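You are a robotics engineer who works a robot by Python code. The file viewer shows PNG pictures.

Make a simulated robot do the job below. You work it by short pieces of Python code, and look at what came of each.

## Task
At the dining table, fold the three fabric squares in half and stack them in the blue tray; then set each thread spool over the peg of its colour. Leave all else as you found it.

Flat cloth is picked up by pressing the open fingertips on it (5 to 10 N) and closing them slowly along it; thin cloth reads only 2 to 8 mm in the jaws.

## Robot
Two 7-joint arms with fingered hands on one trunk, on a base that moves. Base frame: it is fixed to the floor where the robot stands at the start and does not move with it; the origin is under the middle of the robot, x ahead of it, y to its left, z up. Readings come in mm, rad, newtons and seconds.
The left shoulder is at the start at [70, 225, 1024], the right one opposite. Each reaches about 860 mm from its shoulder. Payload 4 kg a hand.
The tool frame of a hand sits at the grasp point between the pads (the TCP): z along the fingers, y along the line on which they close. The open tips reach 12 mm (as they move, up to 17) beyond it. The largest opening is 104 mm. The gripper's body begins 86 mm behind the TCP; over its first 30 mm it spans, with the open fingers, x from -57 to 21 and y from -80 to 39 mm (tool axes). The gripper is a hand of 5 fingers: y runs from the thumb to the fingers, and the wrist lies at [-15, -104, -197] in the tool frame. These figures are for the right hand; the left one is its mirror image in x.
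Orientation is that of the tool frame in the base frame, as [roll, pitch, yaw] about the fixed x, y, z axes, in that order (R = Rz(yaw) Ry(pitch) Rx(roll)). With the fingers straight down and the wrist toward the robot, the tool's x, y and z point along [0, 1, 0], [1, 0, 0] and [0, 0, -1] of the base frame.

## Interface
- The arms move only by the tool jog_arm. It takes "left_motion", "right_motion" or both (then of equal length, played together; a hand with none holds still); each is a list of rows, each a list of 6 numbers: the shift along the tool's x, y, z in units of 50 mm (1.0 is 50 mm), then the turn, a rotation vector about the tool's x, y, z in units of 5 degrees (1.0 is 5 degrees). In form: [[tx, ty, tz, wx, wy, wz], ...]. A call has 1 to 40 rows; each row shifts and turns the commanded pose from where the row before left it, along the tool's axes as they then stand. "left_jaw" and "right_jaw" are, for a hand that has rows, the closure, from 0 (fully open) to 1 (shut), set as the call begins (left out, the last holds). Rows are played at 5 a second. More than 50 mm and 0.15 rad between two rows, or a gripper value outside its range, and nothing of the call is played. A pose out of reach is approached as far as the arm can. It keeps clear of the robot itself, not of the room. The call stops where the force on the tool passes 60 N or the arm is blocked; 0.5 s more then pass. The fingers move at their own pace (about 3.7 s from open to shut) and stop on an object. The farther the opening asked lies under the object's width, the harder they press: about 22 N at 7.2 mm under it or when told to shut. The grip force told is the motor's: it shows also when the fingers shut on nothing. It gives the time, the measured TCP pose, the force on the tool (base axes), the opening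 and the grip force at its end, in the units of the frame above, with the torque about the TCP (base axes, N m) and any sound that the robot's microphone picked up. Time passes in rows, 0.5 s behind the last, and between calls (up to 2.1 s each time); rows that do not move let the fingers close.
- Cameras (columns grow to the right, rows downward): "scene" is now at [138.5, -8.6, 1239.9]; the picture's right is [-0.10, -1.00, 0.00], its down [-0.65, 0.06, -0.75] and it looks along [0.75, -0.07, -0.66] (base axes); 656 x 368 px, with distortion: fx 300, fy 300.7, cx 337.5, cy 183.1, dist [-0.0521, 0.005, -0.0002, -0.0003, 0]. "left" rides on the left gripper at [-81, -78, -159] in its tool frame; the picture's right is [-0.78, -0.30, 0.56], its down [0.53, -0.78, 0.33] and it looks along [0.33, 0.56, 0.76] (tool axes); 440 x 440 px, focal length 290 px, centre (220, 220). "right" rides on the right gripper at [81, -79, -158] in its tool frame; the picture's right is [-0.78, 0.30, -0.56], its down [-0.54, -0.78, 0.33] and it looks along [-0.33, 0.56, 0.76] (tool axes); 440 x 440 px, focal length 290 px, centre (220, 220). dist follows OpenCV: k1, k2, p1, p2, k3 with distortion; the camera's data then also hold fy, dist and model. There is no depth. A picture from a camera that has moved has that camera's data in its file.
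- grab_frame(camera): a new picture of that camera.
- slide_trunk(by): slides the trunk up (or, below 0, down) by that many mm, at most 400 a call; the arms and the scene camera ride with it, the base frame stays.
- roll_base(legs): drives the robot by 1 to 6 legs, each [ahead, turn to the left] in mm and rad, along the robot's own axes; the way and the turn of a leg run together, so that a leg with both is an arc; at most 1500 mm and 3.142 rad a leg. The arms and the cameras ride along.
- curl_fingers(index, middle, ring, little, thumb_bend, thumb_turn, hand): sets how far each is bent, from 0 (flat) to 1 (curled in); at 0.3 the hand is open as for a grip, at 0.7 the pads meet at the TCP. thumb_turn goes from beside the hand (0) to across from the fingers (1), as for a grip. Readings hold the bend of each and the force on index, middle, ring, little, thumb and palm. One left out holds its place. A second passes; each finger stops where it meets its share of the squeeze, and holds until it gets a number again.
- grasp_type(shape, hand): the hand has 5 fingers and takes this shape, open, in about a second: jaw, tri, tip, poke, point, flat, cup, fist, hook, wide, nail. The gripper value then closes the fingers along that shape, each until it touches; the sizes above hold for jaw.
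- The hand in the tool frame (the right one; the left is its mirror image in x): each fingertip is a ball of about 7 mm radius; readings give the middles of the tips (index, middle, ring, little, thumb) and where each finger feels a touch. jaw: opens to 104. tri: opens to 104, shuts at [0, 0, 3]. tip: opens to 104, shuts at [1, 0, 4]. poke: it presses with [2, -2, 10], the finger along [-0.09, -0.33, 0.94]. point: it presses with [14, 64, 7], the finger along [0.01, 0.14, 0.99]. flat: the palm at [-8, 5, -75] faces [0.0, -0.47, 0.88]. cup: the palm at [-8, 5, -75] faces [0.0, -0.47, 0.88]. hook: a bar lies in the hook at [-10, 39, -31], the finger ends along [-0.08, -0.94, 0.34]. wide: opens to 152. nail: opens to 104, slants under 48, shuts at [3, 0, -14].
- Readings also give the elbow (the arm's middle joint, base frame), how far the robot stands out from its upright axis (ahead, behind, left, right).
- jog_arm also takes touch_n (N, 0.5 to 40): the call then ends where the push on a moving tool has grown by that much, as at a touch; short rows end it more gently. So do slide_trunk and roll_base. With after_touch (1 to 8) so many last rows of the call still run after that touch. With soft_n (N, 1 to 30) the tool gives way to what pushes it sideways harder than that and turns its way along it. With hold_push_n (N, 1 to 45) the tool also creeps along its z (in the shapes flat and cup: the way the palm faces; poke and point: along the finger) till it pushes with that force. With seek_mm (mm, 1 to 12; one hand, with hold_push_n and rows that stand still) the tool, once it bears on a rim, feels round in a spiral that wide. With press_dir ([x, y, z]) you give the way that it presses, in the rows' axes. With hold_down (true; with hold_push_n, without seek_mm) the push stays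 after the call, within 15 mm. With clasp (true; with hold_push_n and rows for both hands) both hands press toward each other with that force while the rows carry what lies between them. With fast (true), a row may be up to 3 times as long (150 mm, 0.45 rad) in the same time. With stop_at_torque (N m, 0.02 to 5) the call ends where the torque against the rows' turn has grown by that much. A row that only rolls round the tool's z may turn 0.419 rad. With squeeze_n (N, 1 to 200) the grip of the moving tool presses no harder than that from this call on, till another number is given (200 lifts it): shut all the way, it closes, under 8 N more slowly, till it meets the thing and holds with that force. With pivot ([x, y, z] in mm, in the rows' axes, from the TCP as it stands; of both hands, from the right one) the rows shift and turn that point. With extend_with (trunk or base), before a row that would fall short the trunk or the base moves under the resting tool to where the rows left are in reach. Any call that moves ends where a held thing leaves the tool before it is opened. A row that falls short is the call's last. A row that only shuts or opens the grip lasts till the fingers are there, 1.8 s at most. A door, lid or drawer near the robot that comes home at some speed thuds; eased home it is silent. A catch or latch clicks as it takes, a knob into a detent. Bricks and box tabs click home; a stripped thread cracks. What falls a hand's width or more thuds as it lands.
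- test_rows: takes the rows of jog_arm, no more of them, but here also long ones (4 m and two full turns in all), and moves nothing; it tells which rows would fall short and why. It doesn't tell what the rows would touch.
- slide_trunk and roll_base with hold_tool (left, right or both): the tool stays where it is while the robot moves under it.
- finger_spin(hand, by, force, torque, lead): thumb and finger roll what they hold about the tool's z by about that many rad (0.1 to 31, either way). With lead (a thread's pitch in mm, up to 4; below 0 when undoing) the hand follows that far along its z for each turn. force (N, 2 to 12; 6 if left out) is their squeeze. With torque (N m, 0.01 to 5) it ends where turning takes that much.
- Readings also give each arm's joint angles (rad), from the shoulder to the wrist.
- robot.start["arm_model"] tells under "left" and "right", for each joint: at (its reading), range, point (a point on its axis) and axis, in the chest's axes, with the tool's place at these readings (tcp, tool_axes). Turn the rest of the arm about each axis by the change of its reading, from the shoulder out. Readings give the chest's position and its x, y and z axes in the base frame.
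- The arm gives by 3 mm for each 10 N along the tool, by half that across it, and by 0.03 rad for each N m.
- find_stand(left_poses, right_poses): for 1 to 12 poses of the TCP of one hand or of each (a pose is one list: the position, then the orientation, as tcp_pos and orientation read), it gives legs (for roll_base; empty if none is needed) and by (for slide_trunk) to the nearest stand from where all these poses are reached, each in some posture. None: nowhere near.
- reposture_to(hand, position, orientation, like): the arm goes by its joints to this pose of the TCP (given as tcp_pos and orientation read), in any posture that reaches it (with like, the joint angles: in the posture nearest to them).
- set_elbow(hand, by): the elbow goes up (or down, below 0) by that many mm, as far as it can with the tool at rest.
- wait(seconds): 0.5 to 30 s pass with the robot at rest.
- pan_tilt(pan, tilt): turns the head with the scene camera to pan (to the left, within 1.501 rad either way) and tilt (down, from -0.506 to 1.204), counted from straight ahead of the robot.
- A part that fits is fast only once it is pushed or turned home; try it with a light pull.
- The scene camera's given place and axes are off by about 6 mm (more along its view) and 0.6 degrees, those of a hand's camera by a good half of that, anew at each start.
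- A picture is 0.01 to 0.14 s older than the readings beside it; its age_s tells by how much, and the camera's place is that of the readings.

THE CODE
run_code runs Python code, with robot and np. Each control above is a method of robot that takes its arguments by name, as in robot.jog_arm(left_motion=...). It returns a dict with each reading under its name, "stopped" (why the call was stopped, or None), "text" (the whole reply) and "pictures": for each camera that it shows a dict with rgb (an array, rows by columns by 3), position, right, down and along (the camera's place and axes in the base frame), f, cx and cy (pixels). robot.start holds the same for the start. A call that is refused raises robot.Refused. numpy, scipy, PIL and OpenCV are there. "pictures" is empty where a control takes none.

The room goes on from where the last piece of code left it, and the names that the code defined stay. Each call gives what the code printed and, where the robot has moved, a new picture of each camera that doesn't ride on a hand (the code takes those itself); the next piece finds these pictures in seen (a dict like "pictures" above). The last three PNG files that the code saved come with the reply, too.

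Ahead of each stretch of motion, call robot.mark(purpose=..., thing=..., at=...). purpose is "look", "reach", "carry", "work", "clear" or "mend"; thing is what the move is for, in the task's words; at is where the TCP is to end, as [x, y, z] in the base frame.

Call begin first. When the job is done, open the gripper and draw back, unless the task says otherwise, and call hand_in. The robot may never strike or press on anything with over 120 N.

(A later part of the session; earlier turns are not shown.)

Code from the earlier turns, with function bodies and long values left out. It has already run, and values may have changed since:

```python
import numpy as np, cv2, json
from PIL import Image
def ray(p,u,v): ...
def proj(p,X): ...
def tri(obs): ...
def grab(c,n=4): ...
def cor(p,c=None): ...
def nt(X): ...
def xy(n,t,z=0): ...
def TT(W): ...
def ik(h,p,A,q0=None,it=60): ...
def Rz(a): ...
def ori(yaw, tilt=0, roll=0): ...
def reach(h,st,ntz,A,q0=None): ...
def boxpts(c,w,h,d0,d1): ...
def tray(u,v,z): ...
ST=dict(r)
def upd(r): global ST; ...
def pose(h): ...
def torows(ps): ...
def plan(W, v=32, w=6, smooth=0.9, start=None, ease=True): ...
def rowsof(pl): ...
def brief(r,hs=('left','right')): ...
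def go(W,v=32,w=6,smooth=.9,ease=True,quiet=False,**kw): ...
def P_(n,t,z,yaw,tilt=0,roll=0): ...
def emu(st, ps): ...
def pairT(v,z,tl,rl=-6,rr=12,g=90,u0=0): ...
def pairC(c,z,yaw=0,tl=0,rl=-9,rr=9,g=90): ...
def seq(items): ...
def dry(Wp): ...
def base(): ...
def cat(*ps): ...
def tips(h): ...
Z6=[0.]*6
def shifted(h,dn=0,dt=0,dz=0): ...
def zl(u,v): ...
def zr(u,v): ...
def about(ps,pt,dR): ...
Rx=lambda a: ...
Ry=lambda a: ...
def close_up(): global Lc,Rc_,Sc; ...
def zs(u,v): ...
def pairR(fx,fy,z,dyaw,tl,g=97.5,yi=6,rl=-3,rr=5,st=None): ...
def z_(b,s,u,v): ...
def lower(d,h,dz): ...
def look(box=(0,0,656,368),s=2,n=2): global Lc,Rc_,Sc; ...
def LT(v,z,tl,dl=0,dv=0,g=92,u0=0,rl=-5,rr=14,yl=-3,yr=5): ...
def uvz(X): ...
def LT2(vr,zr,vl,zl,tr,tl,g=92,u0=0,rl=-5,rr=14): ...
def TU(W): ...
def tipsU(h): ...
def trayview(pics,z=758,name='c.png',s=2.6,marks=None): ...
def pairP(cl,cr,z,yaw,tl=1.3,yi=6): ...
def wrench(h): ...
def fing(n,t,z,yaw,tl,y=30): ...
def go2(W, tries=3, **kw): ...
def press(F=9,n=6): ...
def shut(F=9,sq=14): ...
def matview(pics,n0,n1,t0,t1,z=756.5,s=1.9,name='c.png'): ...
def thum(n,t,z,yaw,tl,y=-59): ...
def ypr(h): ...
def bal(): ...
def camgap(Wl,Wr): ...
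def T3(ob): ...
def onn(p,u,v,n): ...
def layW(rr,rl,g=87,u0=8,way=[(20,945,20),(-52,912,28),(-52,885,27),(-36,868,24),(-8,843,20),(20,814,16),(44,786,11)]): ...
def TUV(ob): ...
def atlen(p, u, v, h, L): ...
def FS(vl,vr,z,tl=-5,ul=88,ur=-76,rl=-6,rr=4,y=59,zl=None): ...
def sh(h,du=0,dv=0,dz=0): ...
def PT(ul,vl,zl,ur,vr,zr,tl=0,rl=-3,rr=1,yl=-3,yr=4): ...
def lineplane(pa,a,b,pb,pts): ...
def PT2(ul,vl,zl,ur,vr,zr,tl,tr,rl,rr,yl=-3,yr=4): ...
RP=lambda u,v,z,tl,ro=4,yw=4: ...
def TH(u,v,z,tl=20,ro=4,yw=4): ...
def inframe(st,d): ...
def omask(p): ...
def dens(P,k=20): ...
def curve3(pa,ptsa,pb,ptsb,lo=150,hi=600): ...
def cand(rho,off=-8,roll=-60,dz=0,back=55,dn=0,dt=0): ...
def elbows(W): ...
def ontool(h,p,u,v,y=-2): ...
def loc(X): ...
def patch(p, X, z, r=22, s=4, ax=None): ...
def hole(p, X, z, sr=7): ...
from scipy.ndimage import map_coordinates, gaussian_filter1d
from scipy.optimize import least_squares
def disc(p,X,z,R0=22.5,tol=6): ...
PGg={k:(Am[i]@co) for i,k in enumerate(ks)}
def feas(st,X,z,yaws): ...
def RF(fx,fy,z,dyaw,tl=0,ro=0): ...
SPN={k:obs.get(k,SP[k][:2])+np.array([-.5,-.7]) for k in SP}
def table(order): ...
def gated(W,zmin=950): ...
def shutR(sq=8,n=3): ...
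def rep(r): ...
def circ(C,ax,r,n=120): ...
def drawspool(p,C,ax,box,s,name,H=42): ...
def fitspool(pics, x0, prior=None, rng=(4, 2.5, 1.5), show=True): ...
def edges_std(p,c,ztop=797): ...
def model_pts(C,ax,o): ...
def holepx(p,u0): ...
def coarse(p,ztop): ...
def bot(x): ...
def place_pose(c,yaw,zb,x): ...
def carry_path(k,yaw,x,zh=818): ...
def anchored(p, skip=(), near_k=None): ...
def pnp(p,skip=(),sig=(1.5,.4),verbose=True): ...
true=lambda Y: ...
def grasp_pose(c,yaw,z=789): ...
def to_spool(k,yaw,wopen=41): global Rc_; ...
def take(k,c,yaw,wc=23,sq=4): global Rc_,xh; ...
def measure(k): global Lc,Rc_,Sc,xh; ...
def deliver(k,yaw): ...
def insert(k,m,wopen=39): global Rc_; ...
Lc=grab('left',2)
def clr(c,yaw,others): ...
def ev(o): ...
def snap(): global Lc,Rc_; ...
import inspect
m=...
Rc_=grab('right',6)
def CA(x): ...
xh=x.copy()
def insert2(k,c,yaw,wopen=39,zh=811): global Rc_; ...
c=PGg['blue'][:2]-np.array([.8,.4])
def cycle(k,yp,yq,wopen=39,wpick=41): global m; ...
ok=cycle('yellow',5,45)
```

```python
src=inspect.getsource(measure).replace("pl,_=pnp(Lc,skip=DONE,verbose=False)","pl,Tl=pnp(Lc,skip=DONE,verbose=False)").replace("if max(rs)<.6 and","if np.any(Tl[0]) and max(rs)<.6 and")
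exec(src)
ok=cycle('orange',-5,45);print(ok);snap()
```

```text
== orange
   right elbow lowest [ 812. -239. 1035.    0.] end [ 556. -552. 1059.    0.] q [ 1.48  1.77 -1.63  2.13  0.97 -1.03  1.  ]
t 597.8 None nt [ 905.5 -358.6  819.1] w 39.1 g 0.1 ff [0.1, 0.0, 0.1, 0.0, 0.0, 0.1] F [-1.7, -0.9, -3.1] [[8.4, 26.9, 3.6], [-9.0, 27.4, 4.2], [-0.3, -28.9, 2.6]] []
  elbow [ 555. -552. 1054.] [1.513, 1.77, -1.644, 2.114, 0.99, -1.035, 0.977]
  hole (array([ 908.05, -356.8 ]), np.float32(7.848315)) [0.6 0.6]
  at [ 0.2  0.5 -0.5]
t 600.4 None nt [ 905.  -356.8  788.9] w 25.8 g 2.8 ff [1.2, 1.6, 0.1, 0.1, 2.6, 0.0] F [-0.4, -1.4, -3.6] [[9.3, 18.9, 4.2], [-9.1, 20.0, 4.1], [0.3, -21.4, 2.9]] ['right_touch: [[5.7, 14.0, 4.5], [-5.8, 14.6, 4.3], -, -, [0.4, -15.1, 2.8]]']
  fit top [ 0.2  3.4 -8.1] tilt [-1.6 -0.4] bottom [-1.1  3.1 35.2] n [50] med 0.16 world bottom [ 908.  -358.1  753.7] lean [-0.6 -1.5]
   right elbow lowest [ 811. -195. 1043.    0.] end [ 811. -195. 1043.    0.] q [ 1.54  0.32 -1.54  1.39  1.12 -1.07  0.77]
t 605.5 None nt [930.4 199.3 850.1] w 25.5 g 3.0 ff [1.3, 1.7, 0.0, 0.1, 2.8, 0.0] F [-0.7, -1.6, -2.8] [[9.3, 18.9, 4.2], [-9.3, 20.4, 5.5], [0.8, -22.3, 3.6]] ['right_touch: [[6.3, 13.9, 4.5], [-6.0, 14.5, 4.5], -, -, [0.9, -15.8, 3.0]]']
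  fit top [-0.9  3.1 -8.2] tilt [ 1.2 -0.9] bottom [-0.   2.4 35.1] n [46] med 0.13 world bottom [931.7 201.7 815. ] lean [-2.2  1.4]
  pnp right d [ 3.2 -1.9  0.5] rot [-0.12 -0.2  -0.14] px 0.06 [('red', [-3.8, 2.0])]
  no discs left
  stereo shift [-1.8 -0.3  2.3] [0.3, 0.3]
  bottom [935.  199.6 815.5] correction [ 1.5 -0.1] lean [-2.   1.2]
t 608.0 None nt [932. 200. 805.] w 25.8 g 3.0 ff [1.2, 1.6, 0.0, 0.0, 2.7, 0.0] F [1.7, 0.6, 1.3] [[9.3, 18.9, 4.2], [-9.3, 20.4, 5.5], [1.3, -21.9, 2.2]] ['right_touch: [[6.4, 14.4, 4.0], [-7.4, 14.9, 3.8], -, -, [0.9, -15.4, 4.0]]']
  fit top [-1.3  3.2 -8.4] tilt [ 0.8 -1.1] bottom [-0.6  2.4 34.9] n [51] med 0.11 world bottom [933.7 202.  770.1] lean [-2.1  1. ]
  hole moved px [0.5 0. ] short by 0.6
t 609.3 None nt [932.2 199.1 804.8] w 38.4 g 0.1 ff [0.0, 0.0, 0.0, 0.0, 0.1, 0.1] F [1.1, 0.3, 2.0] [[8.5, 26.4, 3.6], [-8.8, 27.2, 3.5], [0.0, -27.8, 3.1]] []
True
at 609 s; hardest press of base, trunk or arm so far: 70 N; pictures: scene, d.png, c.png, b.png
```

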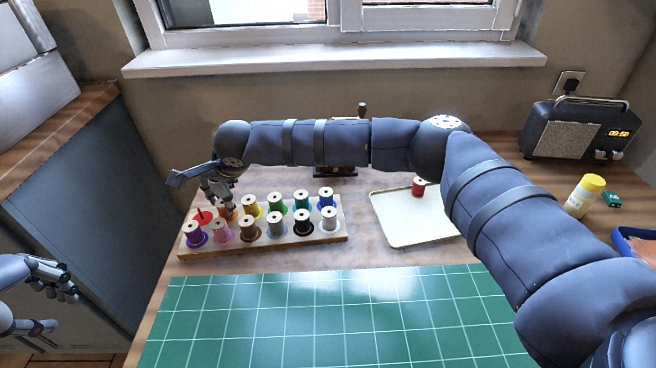

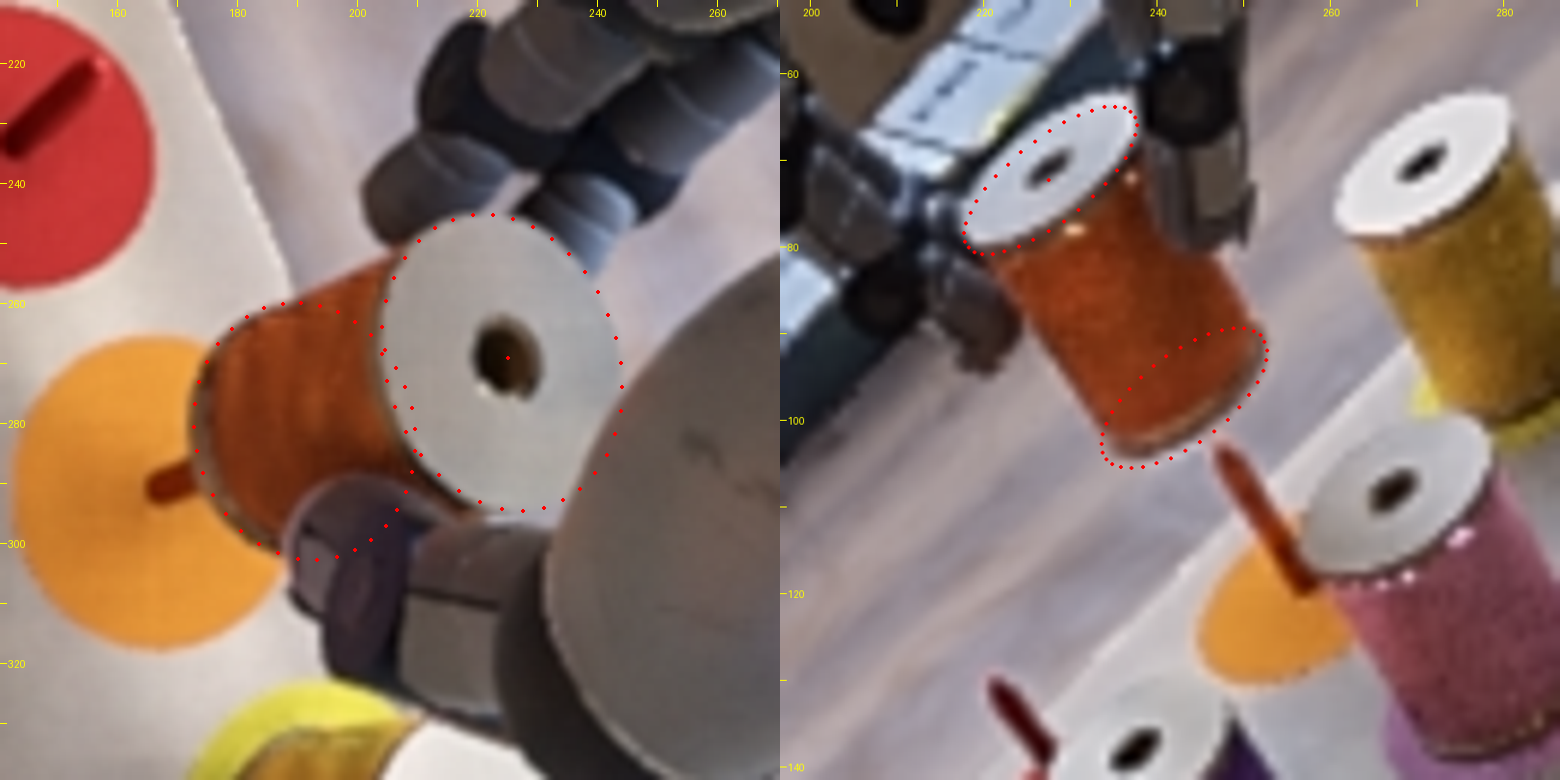

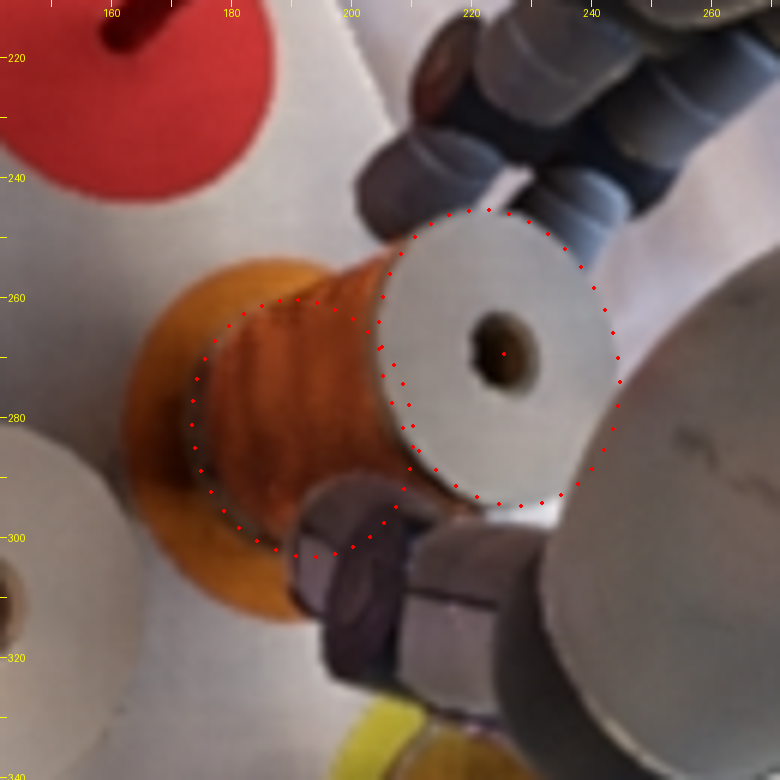

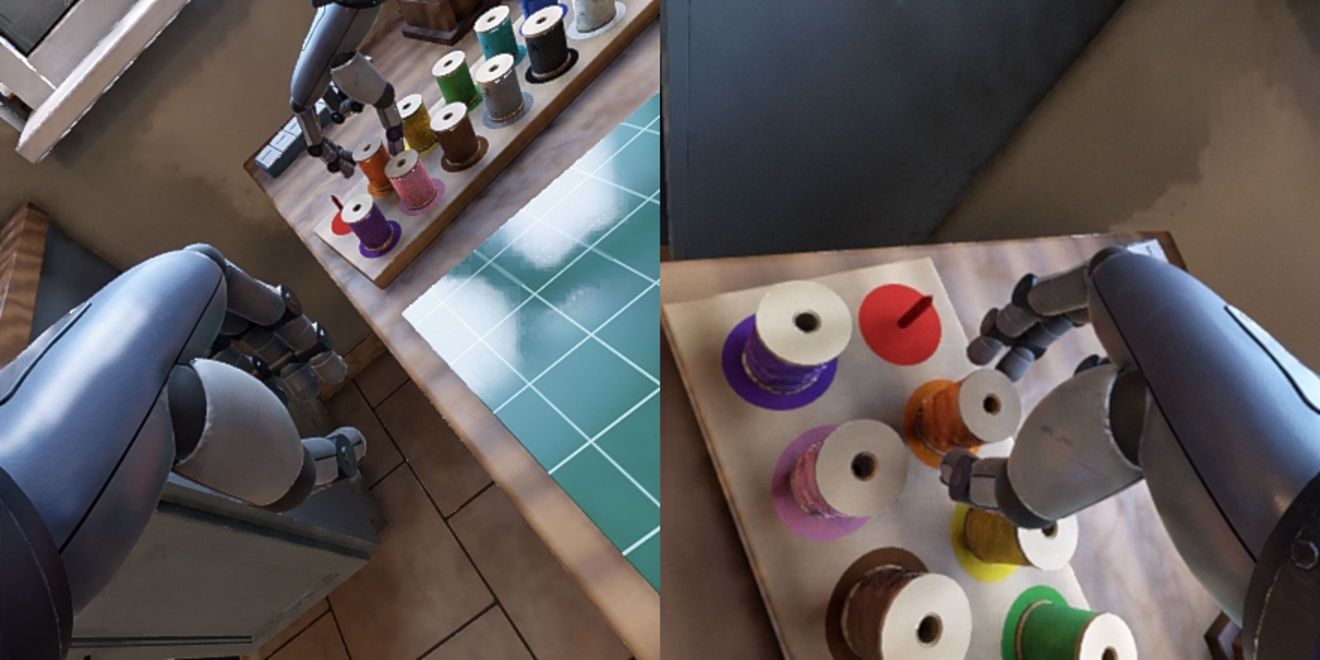

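```python
POFF=np.array([-3.3,2.1]);k='red'
c=to_spool(k,0,41)
ok=c is not None and np.linalg.norm(c-SPN[k])<4
print(ok)
if ok:
    ok=take(k,c,0) and np.degrees(np.linalg.norm(xh[3:]))<4.5;print(ok)
if ok:
    m=deliver(k,45);print(m)
snap()
```

```text
right elbow lowest [ 810. -194. 1029.    0.] end [ 683. -493. 1046.    0.] q [ 1.49  1.35 -1.59  1.88  0.97 -1.11  1.06]
t 613.1 None nt [ 993.1 -248.5  819.1] w 39.8 g 0.0 ff [0.0, 0.1, 0.0, 0.0, 0.1, 0.0] F [-0.4, 0.2, 0.9] [[9.1, 26.9, 4.2], [-8.5, 28.8, 3.4], [0.0, -27.8, 3.1]] []
  elbow [ 681. -492. 1046.] [1.503, 1.346, -1.606, 1.873, 0.974, -1.105, 1.054]
  hole (array([ 995.86, -246.53]), np.float32(7.5422955)) [-1.3  1. ]
True
  at [-0.1  0.5  0.6]
t 615.9 None nt [ 992.5 -246.5  790. ] w 23.1 g 2.3 ff [1.2, 2.0, 0.1, 0.1, 3.0, 0.1] F [0.5, -0.5, 0.8] [[9.0, 17.8, 4.4], [-9.0, 20.1, 3.9], [-0.1, -21.0, 3.5]] ['right_touch: [[4.4, 13.2, 4.0], [-7.4, 14.0, 3.7], -, -, [-0.6, -15.2, 2.5]]']
  fit top [-0.4  2.2 -7.7] tilt [-0.8  1.3] bottom [-1.   3.2 35.6] n [51] med 0.19 world bottom [ 995.7 -247.4  754.4] lean [ 1.2 -0.7]
True
   right elbow lowest [ 683. -493. 1044.    0.] end [ 797. -130. 1047.    0.] q [ 1.55  0.12 -1.54  1.16  1.16 -1.09  0.72]
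t 620.6 None nt [929.2 256.8 850. ] w 23.5 g 1.8 ff [0.5, 1.5, 0.0, 0.0, 1.9, 0.0] F [0.2, -1.1, 0.5] [[9.0, 17.8, 4.4], [-9.0, 20.1, 3.9], [-0.1, -21.0, 3.5]] ['right_touch: [[5.0, 12.4, 3.8], [-7.0, 14.3, 3.5], -, -, [-1.5, -14.9, 3.3]]']
  fit top [-1.6  2.2 -8.4] tilt [-1.3  1.5] bottom [-2.5  3.3 34.8] n [48] med 0.13 world bottom [932.6 256.9 815.1] lean [ 0.8 -0.5]
  no discs right
  no discs left
  stereo shift [-2.7 -0.8  3.5] [0.9, 0.9]
  bottom [932.6 256.9 815.1] correction [-1.  -1.7] lean [ 0.8 -0.5]
(array([-0.96, -1.73]), np.float64(815.0804968326678))
at 621 s; hardest press of base, trunk or arm so far: 70 N; pictures: scene, c.png, b.png
```

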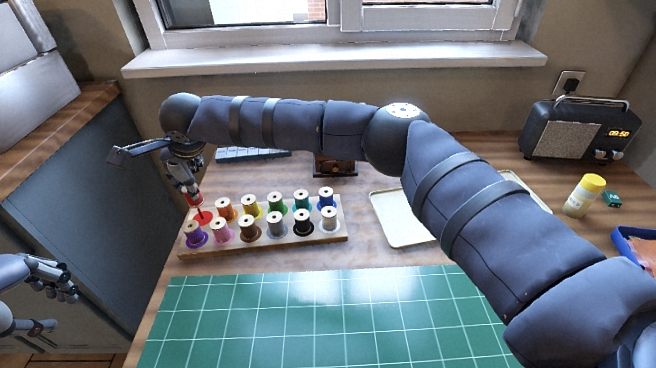

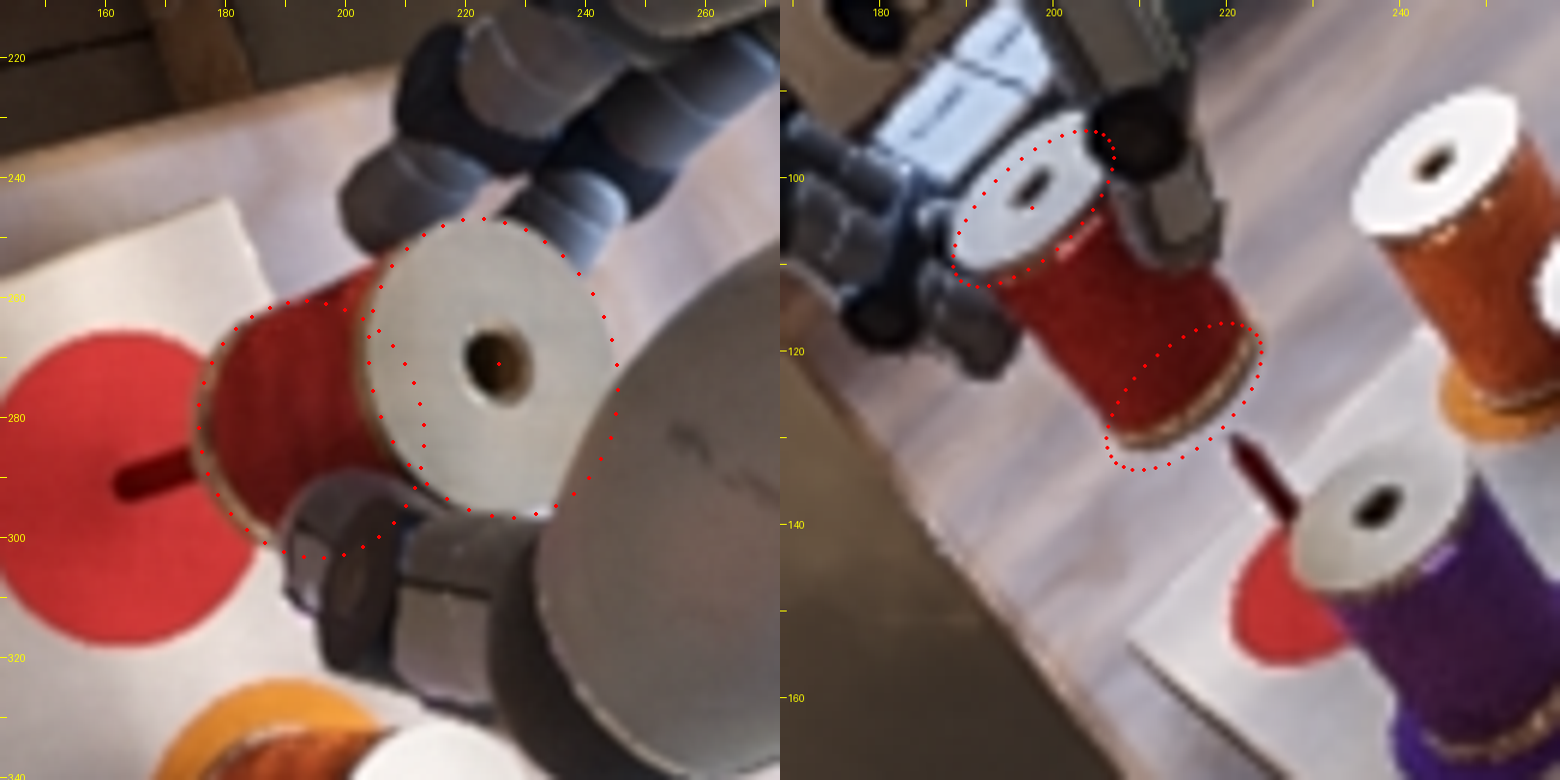

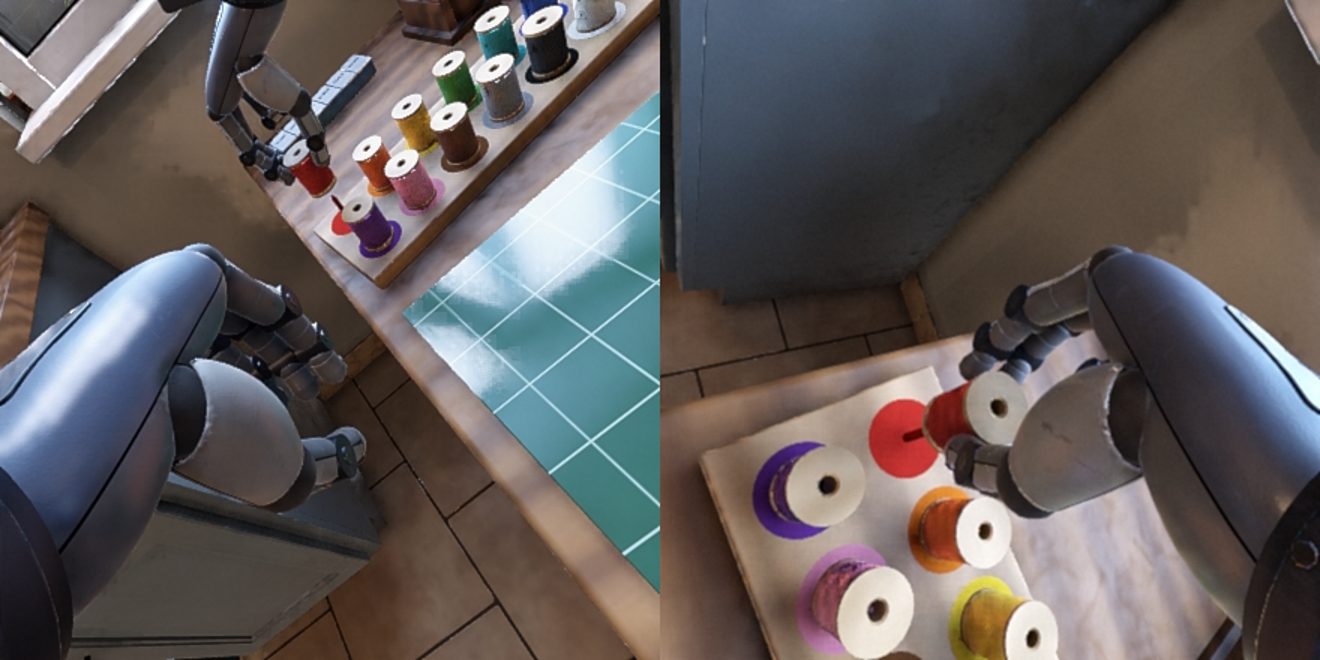

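```python
p=cor(Rc_)
for off in ([-3.5,2.1],[-4,2],[-3,2.5]):
    v=PGg['red'].copy();v[:2]+=off
    h=disc(p,v,768.7);print(h, None if h is None else (h[0]-PGg['red'][:2]).round(1))
# direct fit on the red edge
im=p['rgb'].astype(np.float32);red=im[...,0]-im[...,1]
c0=PGg['red'][:2]+[-3.5,2.1]
for it in range(2):
    pts=[]
    for a in np.radians(np.arange(0,360,6)):
        d=np.array([np.cos(a),np.sin(a)]);rs=np.arange(19,27,.2);uv=proj(p,np.array([xy(*(c0+d*r),768.7) for r in rs]))
        if uv[20,0]>171 and uv[20,1]<303: continue
        g=-gaussian_filter1d(map_coordinates(red,[uv[:,1],uv[:,0]],order=1),2,order=1);i=g.argmax()
        if g[i]>4 and 2<i<len(rs)-3: pts.append(c0+d*rs[i])
    pts=np.array(pts);s=least_squares(lambda x:np.linalg.norm(pts-x[:2],axis=1)-x[2],np.r_[c0,22.7],loss='soft_l1',f_scale=.3);c0=s.x[:2]
    print(len(pts),s.x.round(1),(c0-PGg['red'][:2]).round(1),np.abs(s.fun).mean().round(2))
P0,A=pose('right');print(nt(P0+A@bot(xh)[0]).round(1))
```

```text
(array([927.69, 257.53]), np.float64(22.529030412862294), 37, np.float64(0.03907686818281775)) [-4.   2.3]
(array([927.71, 257.53]), np.float64(22.54566644664775), 38, np.float64(0.04782063516839585)) [-3.9  2.3]
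(array([927.69, 257.53]), np.float64(22.52853637441081), 37, np.float64(0.03939720895315091)) [-4.   2.3]
43 [927.7 257.6  22.5] [-4.   2.3] 0.06
44 [927.6 257.5  22.5] [-4.   2.3] 0.09
[932.6 256.9 815.1]
at 621 s; hardest press of base, trunk or arm so far: 70 N; pictures: none, as the robot has not moved
```

```python
ok=insert2('red',np.array([928.1,257.4]),45,zh=811.5);print(ok);snap()
```

```text
right elbow lowest [ 795. -128. 1022.    0.] end [ 795. -128. 1022.    0.] q [ 1.48  0.11 -1.58  1.14  1.11 -1.01  0.74]
t 623.2 None nt [925.  256.9 804.6] w 24.1 g 3.4 ff [1.2, 2.4, 0.1, 0.0, 3.5, 0.0] F [0.5, 1.4, 0.3] [[9.0, 17.8, 4.4], [-8.8, 19.0, 3.6], [-0.1, -21.0, 3.5]] ['right_touch: [[5.7, 11.6, 3.9], [-7.7, 13.9, 4.0], -, -, [-0.3, -15.4, 3.8]]']
  fit top [-2.4  2.8 -8.2] tilt [-0.3  1. ] bottom [-2.6  3.6 35.1] n [51] med 0.18 world bottom [928.1 257.5 769.3] lean [-1.1  0.4]
  hole moved px [1.  0.5] short by -0.2
t 624.8 None nt [925.  257.  805.1] w 37.7 g 0.0 ff [0.0, 0.0, 0.0, 0.0, 0.0, 0.0] F [0.7, 1.5, 0.3] [[8.3, 26.6, 4.4], [-9.4, 27.3, 4.1], [0.2, -27.4, 3.2]] []
True
at 625 s; hardest press of base, trunk or arm so far: 70 N; pictures: scene, c.png, b.png
```

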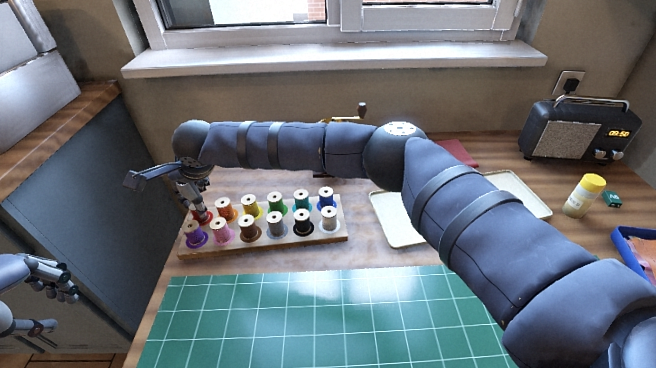

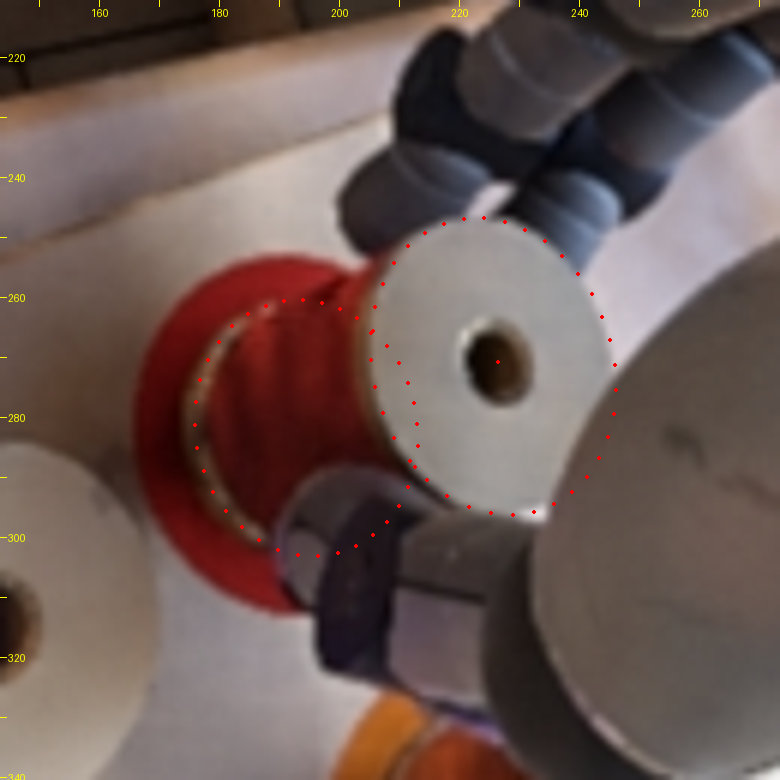

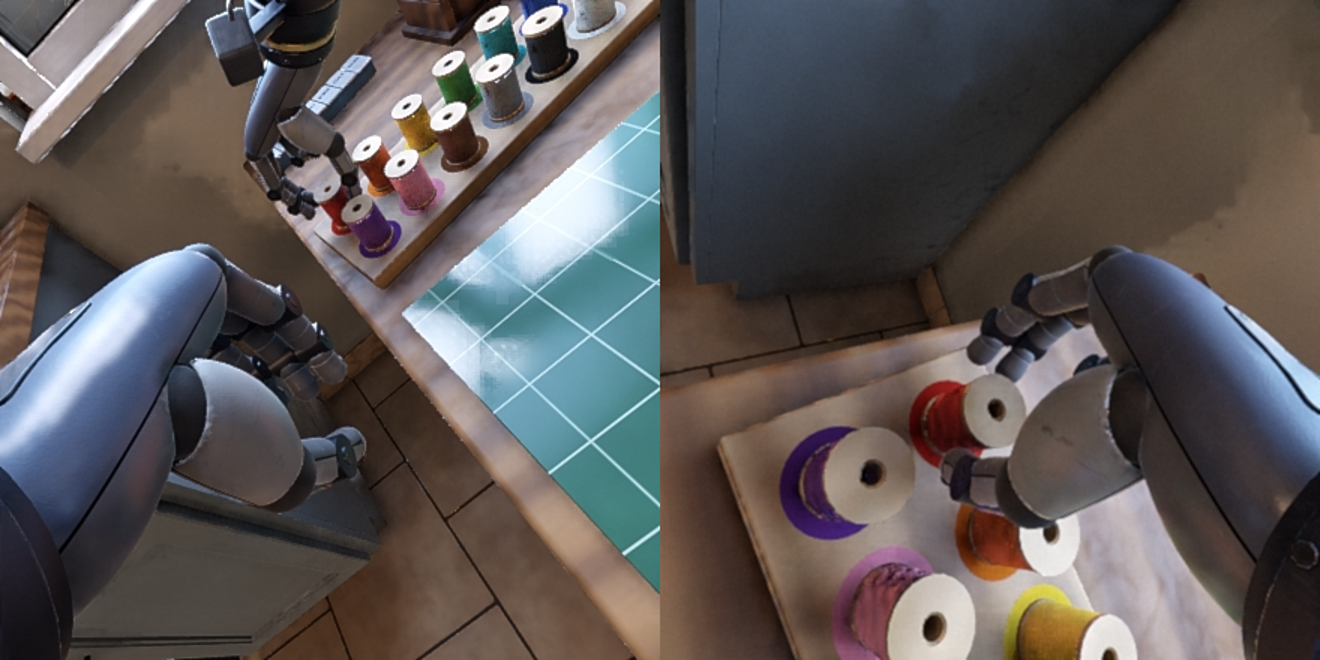

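```python
Sc=grab('scene',3);print(nt(Sc['position']).round(),nt(ST['right_elbow']).round(),nt(pose('left')[0]).round(),ypr('left'),ypr('right'))
for uv in [(612,235),(620,227),(650,250)]:
    o,d=ray(cor(Sc),*uv);print(uv,nt(o+d*(780-o[2])/d[2]).round())
P0,A=pose('right')
for end in [(660,-170,915,15),(640,-220,915,10),(620,-150,920,20)]:
    W={'right':[(P0+np.array([0,0,42.]),A),P_(895,205,885,42),P_(*end)]}
    print(end,gated(W))
```

```text
[ 469.  -32. 1268.] [ 793. -128. 1020.] [657. 336. 891.] (np.float64(-12.87), np.float64(8.9), np.float64(-3.19)) (np.float64(44.94), np.float64(-1.52), np.float64(1.49))
(612, 235) [ 820. -618.  780.]
(620, 227) [ 840. -652.  780.]
(650, 250) [ 778. -671.  780.]
right hand would fall short: row 3 (row 3: joint 4 at its end (1 is at the shoulder); short by 169.0 mm and 0.175 rad; the last pose is in reach with the trunk moved by -200.0 mm; with extend_with the robot looks for a place from which the rows are in reach)
(660, -170, 915, 15) False
right hand would fall short: row 3 (row 3: joint 4 at its end (1 is at the shoulder); short by 220.0 mm and 0.244 rad; the last pose is in reach with the trunk moved by -200.0 mm; with extend_with the robot looks for a place from which the rows are in reach)
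(640, -220, 915, 10) False
right hand would fall short: row 3 (row 3: joint 4 at its end (1 is at the shoulder); short by 182.0 mm and 0.157 rad; the last pose is in reach with the trunk moved by -200.0 mm; with extend_with the robot looks for a place from which the rows are in reach)
(620, -150, 920, 20) False
at 625 s; hardest press of base, trunk or arm so far: 70 N; pictures: scene
```

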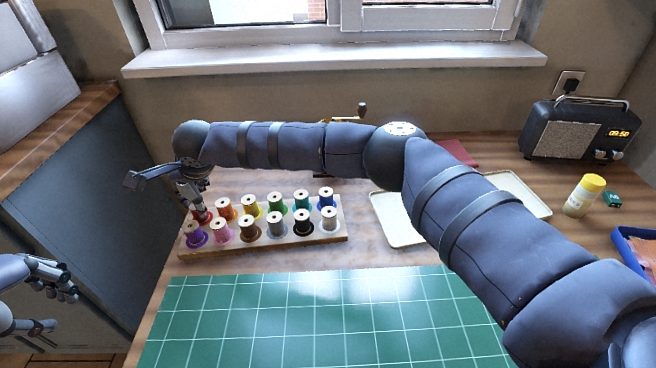

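```python
for end in [(790,120,940,40),(770,150,940,40),(780,60,940,40),(760,100,930,45),(800,-20,940,40)]:
    W={'right':[(P0+np.array([0,0,42.]),A),P_(900,232,892,44),P_(*end)]}
    print(end,gated(W),proj(cor(Sc),[P_(*end)[0]]).round())
```

```text
right elbow lowest [ 796. -130. 1029.    0.] end [ 809. -254. 1100.    0.] q [ 1.72  0.49 -1.45  2.04  1.17 -1.46  1.23]
(790, 120, 940, 40) True [[230. 208.]]
   right elbow lowest [ 796. -130. 1029.    0.] end [ 809. -218. 1103.    0.] q [ 1.72  0.38 -1.46  2.    1.15 -1.49  1.29]
(770, 150, 940, 40) True [[206. 219.]]
   right elbow lowest [ 796. -130. 1030.    0.] end [ 799. -313. 1097.    0.] q [ 1.72  0.68 -1.43  2.22  1.2  -1.46  1.23]
(780, 60, 940, 40) True [[268. 212.]]
   right elbow lowest [ 796. -130. 1030.    0.] end [ 808. -273. 1094.    0.] q [ 1.7   0.55 -1.45  2.17  1.17 -1.44  1.23]
(760, 100, 930, 45) True [[240. 227.]]
   right elbow lowest [ 796. -130. 1030.    0.] end [ 762. -403. 1086.    0.] q [ 1.72  0.97 -1.41  2.32  1.27 -1.39  1.05]
(800, -20, 940, 40) True [[322. 200.]]
at 625 s; hardest press of base, trunk or arm so far: 70 N; pictures: scene
```

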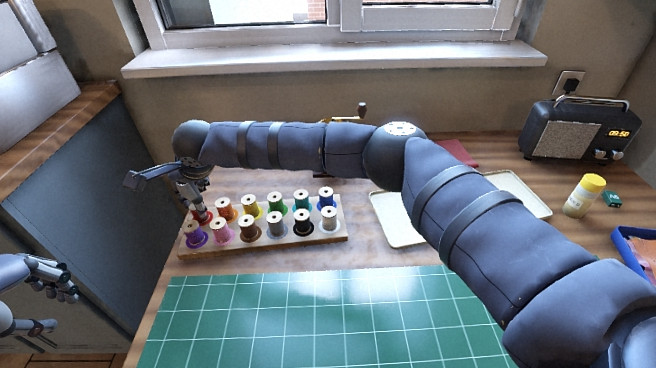

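```python
W={'right':[(P0+np.array([0,0,45.]),A),P_(902,236,900,44),P_(785,140,975,40)]}
if gated(W):
    rw=rowsof(plan(W,[22,30,36],6,1.0,ease=True));n=len(rw['right_motion']);print(n,np.round(np.array(rw['right_motion'])[:5,:3]*50,1))
    rows=list(rw['right_motion'])+[Z6]*2
    robot.mark(purpose='clear',thing='red thread spool',at=list(map(float,W['right'][-1][0])))
    r=upd(robot.jog_arm(right_motion=rows,left_motion=[Z6]*len(rows),right_jaw=0,left_jaw=0));rep(r)
    print(r['left_opening'] if 'left_opening' in r else [k for k in r if k.startswith('left')])
look((150,150,400,290),5,4)
```

```text
right elbow lowest [ 796. -130. 1030.    0.] end [ 806. -231. 1120.    0.] q [ 1.78  0.42 -1.41  1.96  1.23 -1.5   1.21]
11 [[  0.2  -0.2  -5.8]
 [  0.4  -0.7 -15.6]
 [  0.7  -3.8 -21.4]
 [  1.  -11.3 -23.2]
 [  1.3 -18.4 -22.5]]
t 627.4 None nt [785.6 138.9 974.7] w 103.7 g 0.0 ff [0.0, 0.0, 0.0, 0.0, 0.1, 0.0] F [1.1, 3.5, 1.4] [[10.1, 58.7, 2.8], [-8.7, 58.5, 3.4], [0.8, -58.7, 1.7]] []
['left_tcp_pos', 'left_orientation', 'left_wrist_force', 'left_mean force', 'left_wrist_torque', 'left_gripper_width', 'left_gripper_force', 'left_shape', 'left_bend', 'left_finger forces', 'left_fingertips', 'left_joint angles', 'left_elbow', "left joints allow a turn about the tool's z of"]
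at 629 s; hardest press of base, trunk or arm so far: 70 N; pictures: scene, b.png, a.png
```

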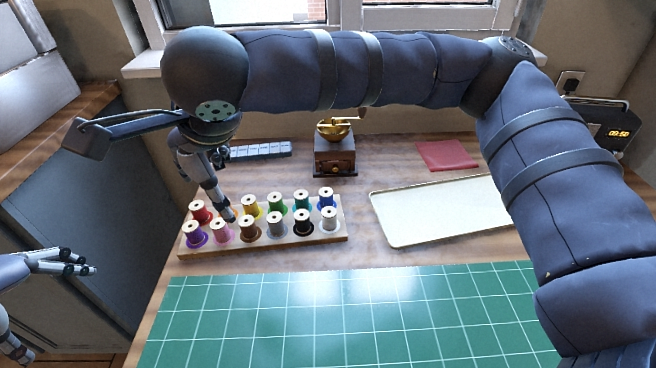

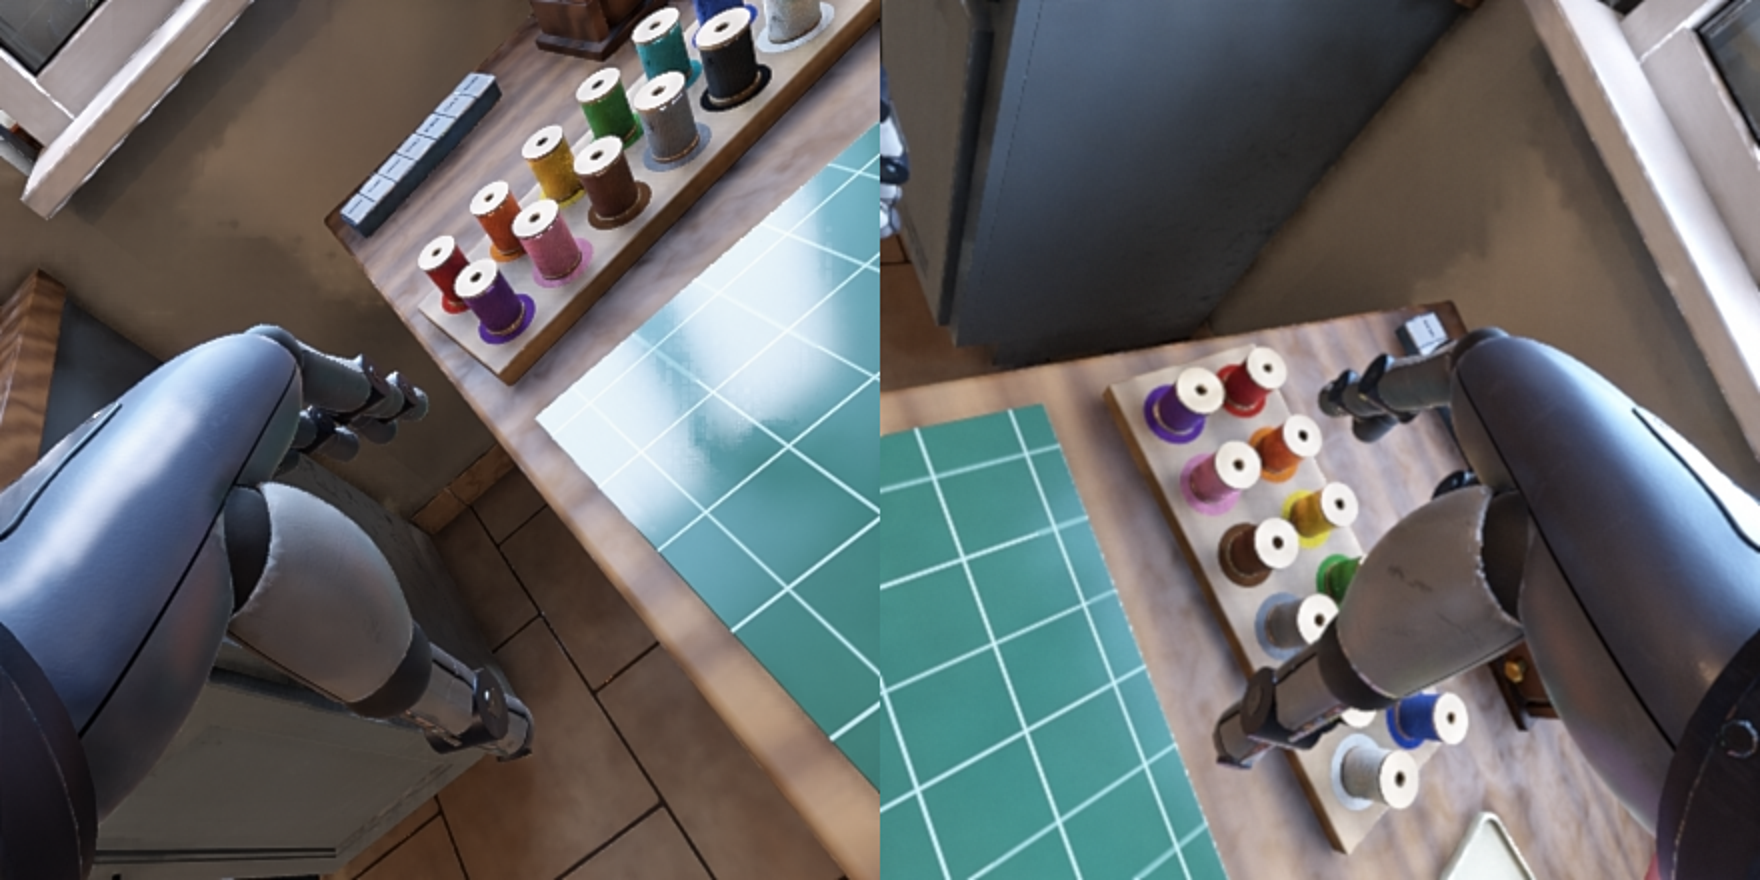

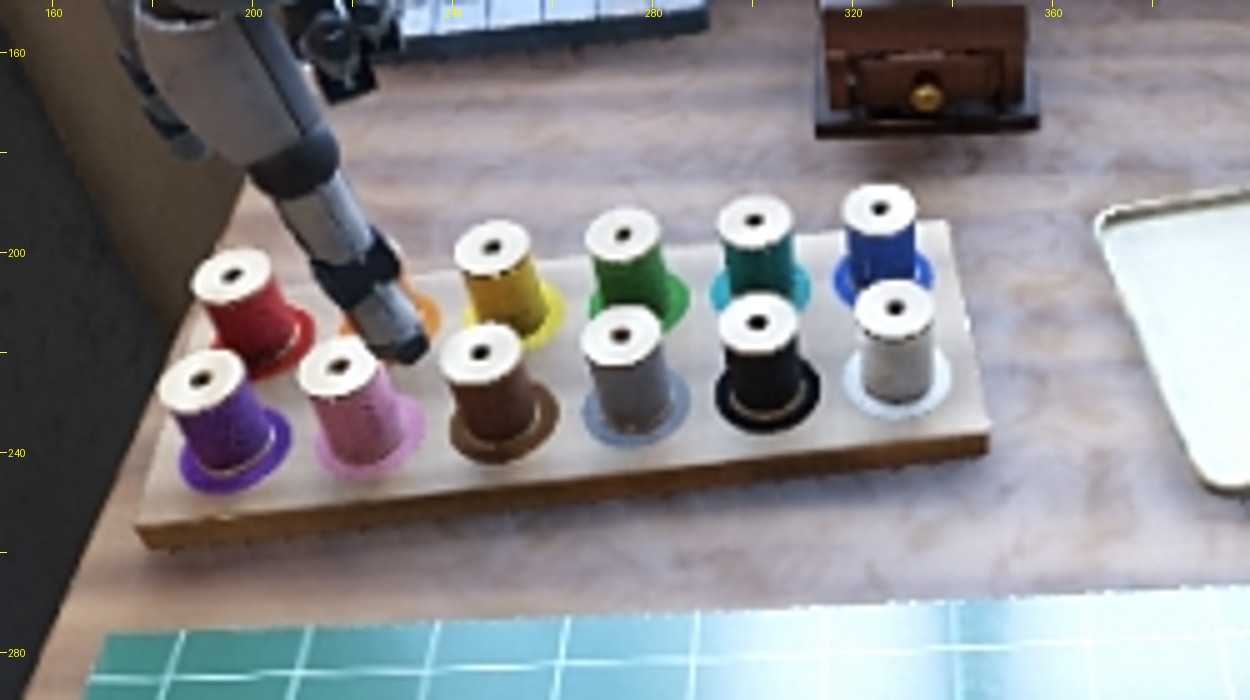

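```python
print(ST['left_gripper_width'],ST['right_gripper_width'])
ps=[cor(Sc),cor(Lc),cor(Rc_)]
for k,v in PGg.items():
    X=xy(v[0],v[1],812);ob=[]
    for p in ps:
        u=proj(p,[X])[0];H_,W_=p['rgb'].shape[:2]
        if not(8<u[0]<W_-8 and 8<u[1]<H_-8): continue
        g=p['rgb'].astype(float).mean(2);vv,uu=np.mgrid[:H_,:W_];u2=u.copy();good=True
        for _ in range(4):
            d=np.hypot(uu-u2[0],vv-u2[1]);hi=np.percentile(g[d<5],75);w=np.clip(hi*.7-g,0,None)*(d<3.2)
            if hi<170 or w.sum()<=0: good=False;break
            u2=np.array([(w*uu).sum(),(w*vv).sum()])/w.sum()
        if good: ob.append((p,*u2))
    if len(ob)>=2:
        Y,rs=tri(ob);Y=nt(Y);print(k,[o[0]['cam'] for o in ob],'off',(Y[:2]-v[:2]).round(1),'top z',Y[2].round(1),rs)
    elif ob:
        o,d=ray(*ob[0]);print(k,ob[0][0]['cam'],'only; off',(nt(o+d*(812-o[2])/d[2])[:2]-v[:2]).round(1))
```

```text
97.6 103.7
red ['scene', 'left', 'right'] off [-4.3 -0.2] top z 814.6 [1.2, 0.5, 1.3]
orange ['left', 'right'] off [-6.9  1.4] top z 816.3 [0.5, 0.5]
yellow ['scene', 'left', 'right'] off [-2.9  1.6] top z 814.4 [1.4, 0.4, 1.7]
green ['scene', 'left'] off [-1.5  0.6] top z 813.8 [0.2, 0.2]
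teal ['scene', 'left'] off [-0.5 -0.5] top z 813.5 [0.5, 0.5]
blue ['scene', 'right'] off [0.  0.6] top z 811.0 [1.5, 1.5]
purple ['scene', 'left', 'right'] off [-3.1 -0.2] top z 815.1 [1.1, 0.5, 1.2]
pink ['scene', 'left', 'right'] off [-3.1  1.3] top z 814.4 [1.2, 0.4, 1.4]
brown ['scene', 'left', 'right'] off [-3.4  1.2] top z 814.1 [1.2, 0.4, 1.3]
grey ['scene', 'left', 'right'] off [-2.   1.1] top z 813.9 [1.3, 0.4, 1.5]
black ['scene', 'left'] off [-1.6  0.8] top z 813.5 [0.5, 0.5]
white ['scene', 'right'] off [-0.3  0.7] top z 810.9 [1.5, 1.5]
at 629 s; hardest press of base, trunk or arm so far: 70 N; pictures: none, as the robot has not moved
```

Request:
hand_in()

```text
Handed in.
```

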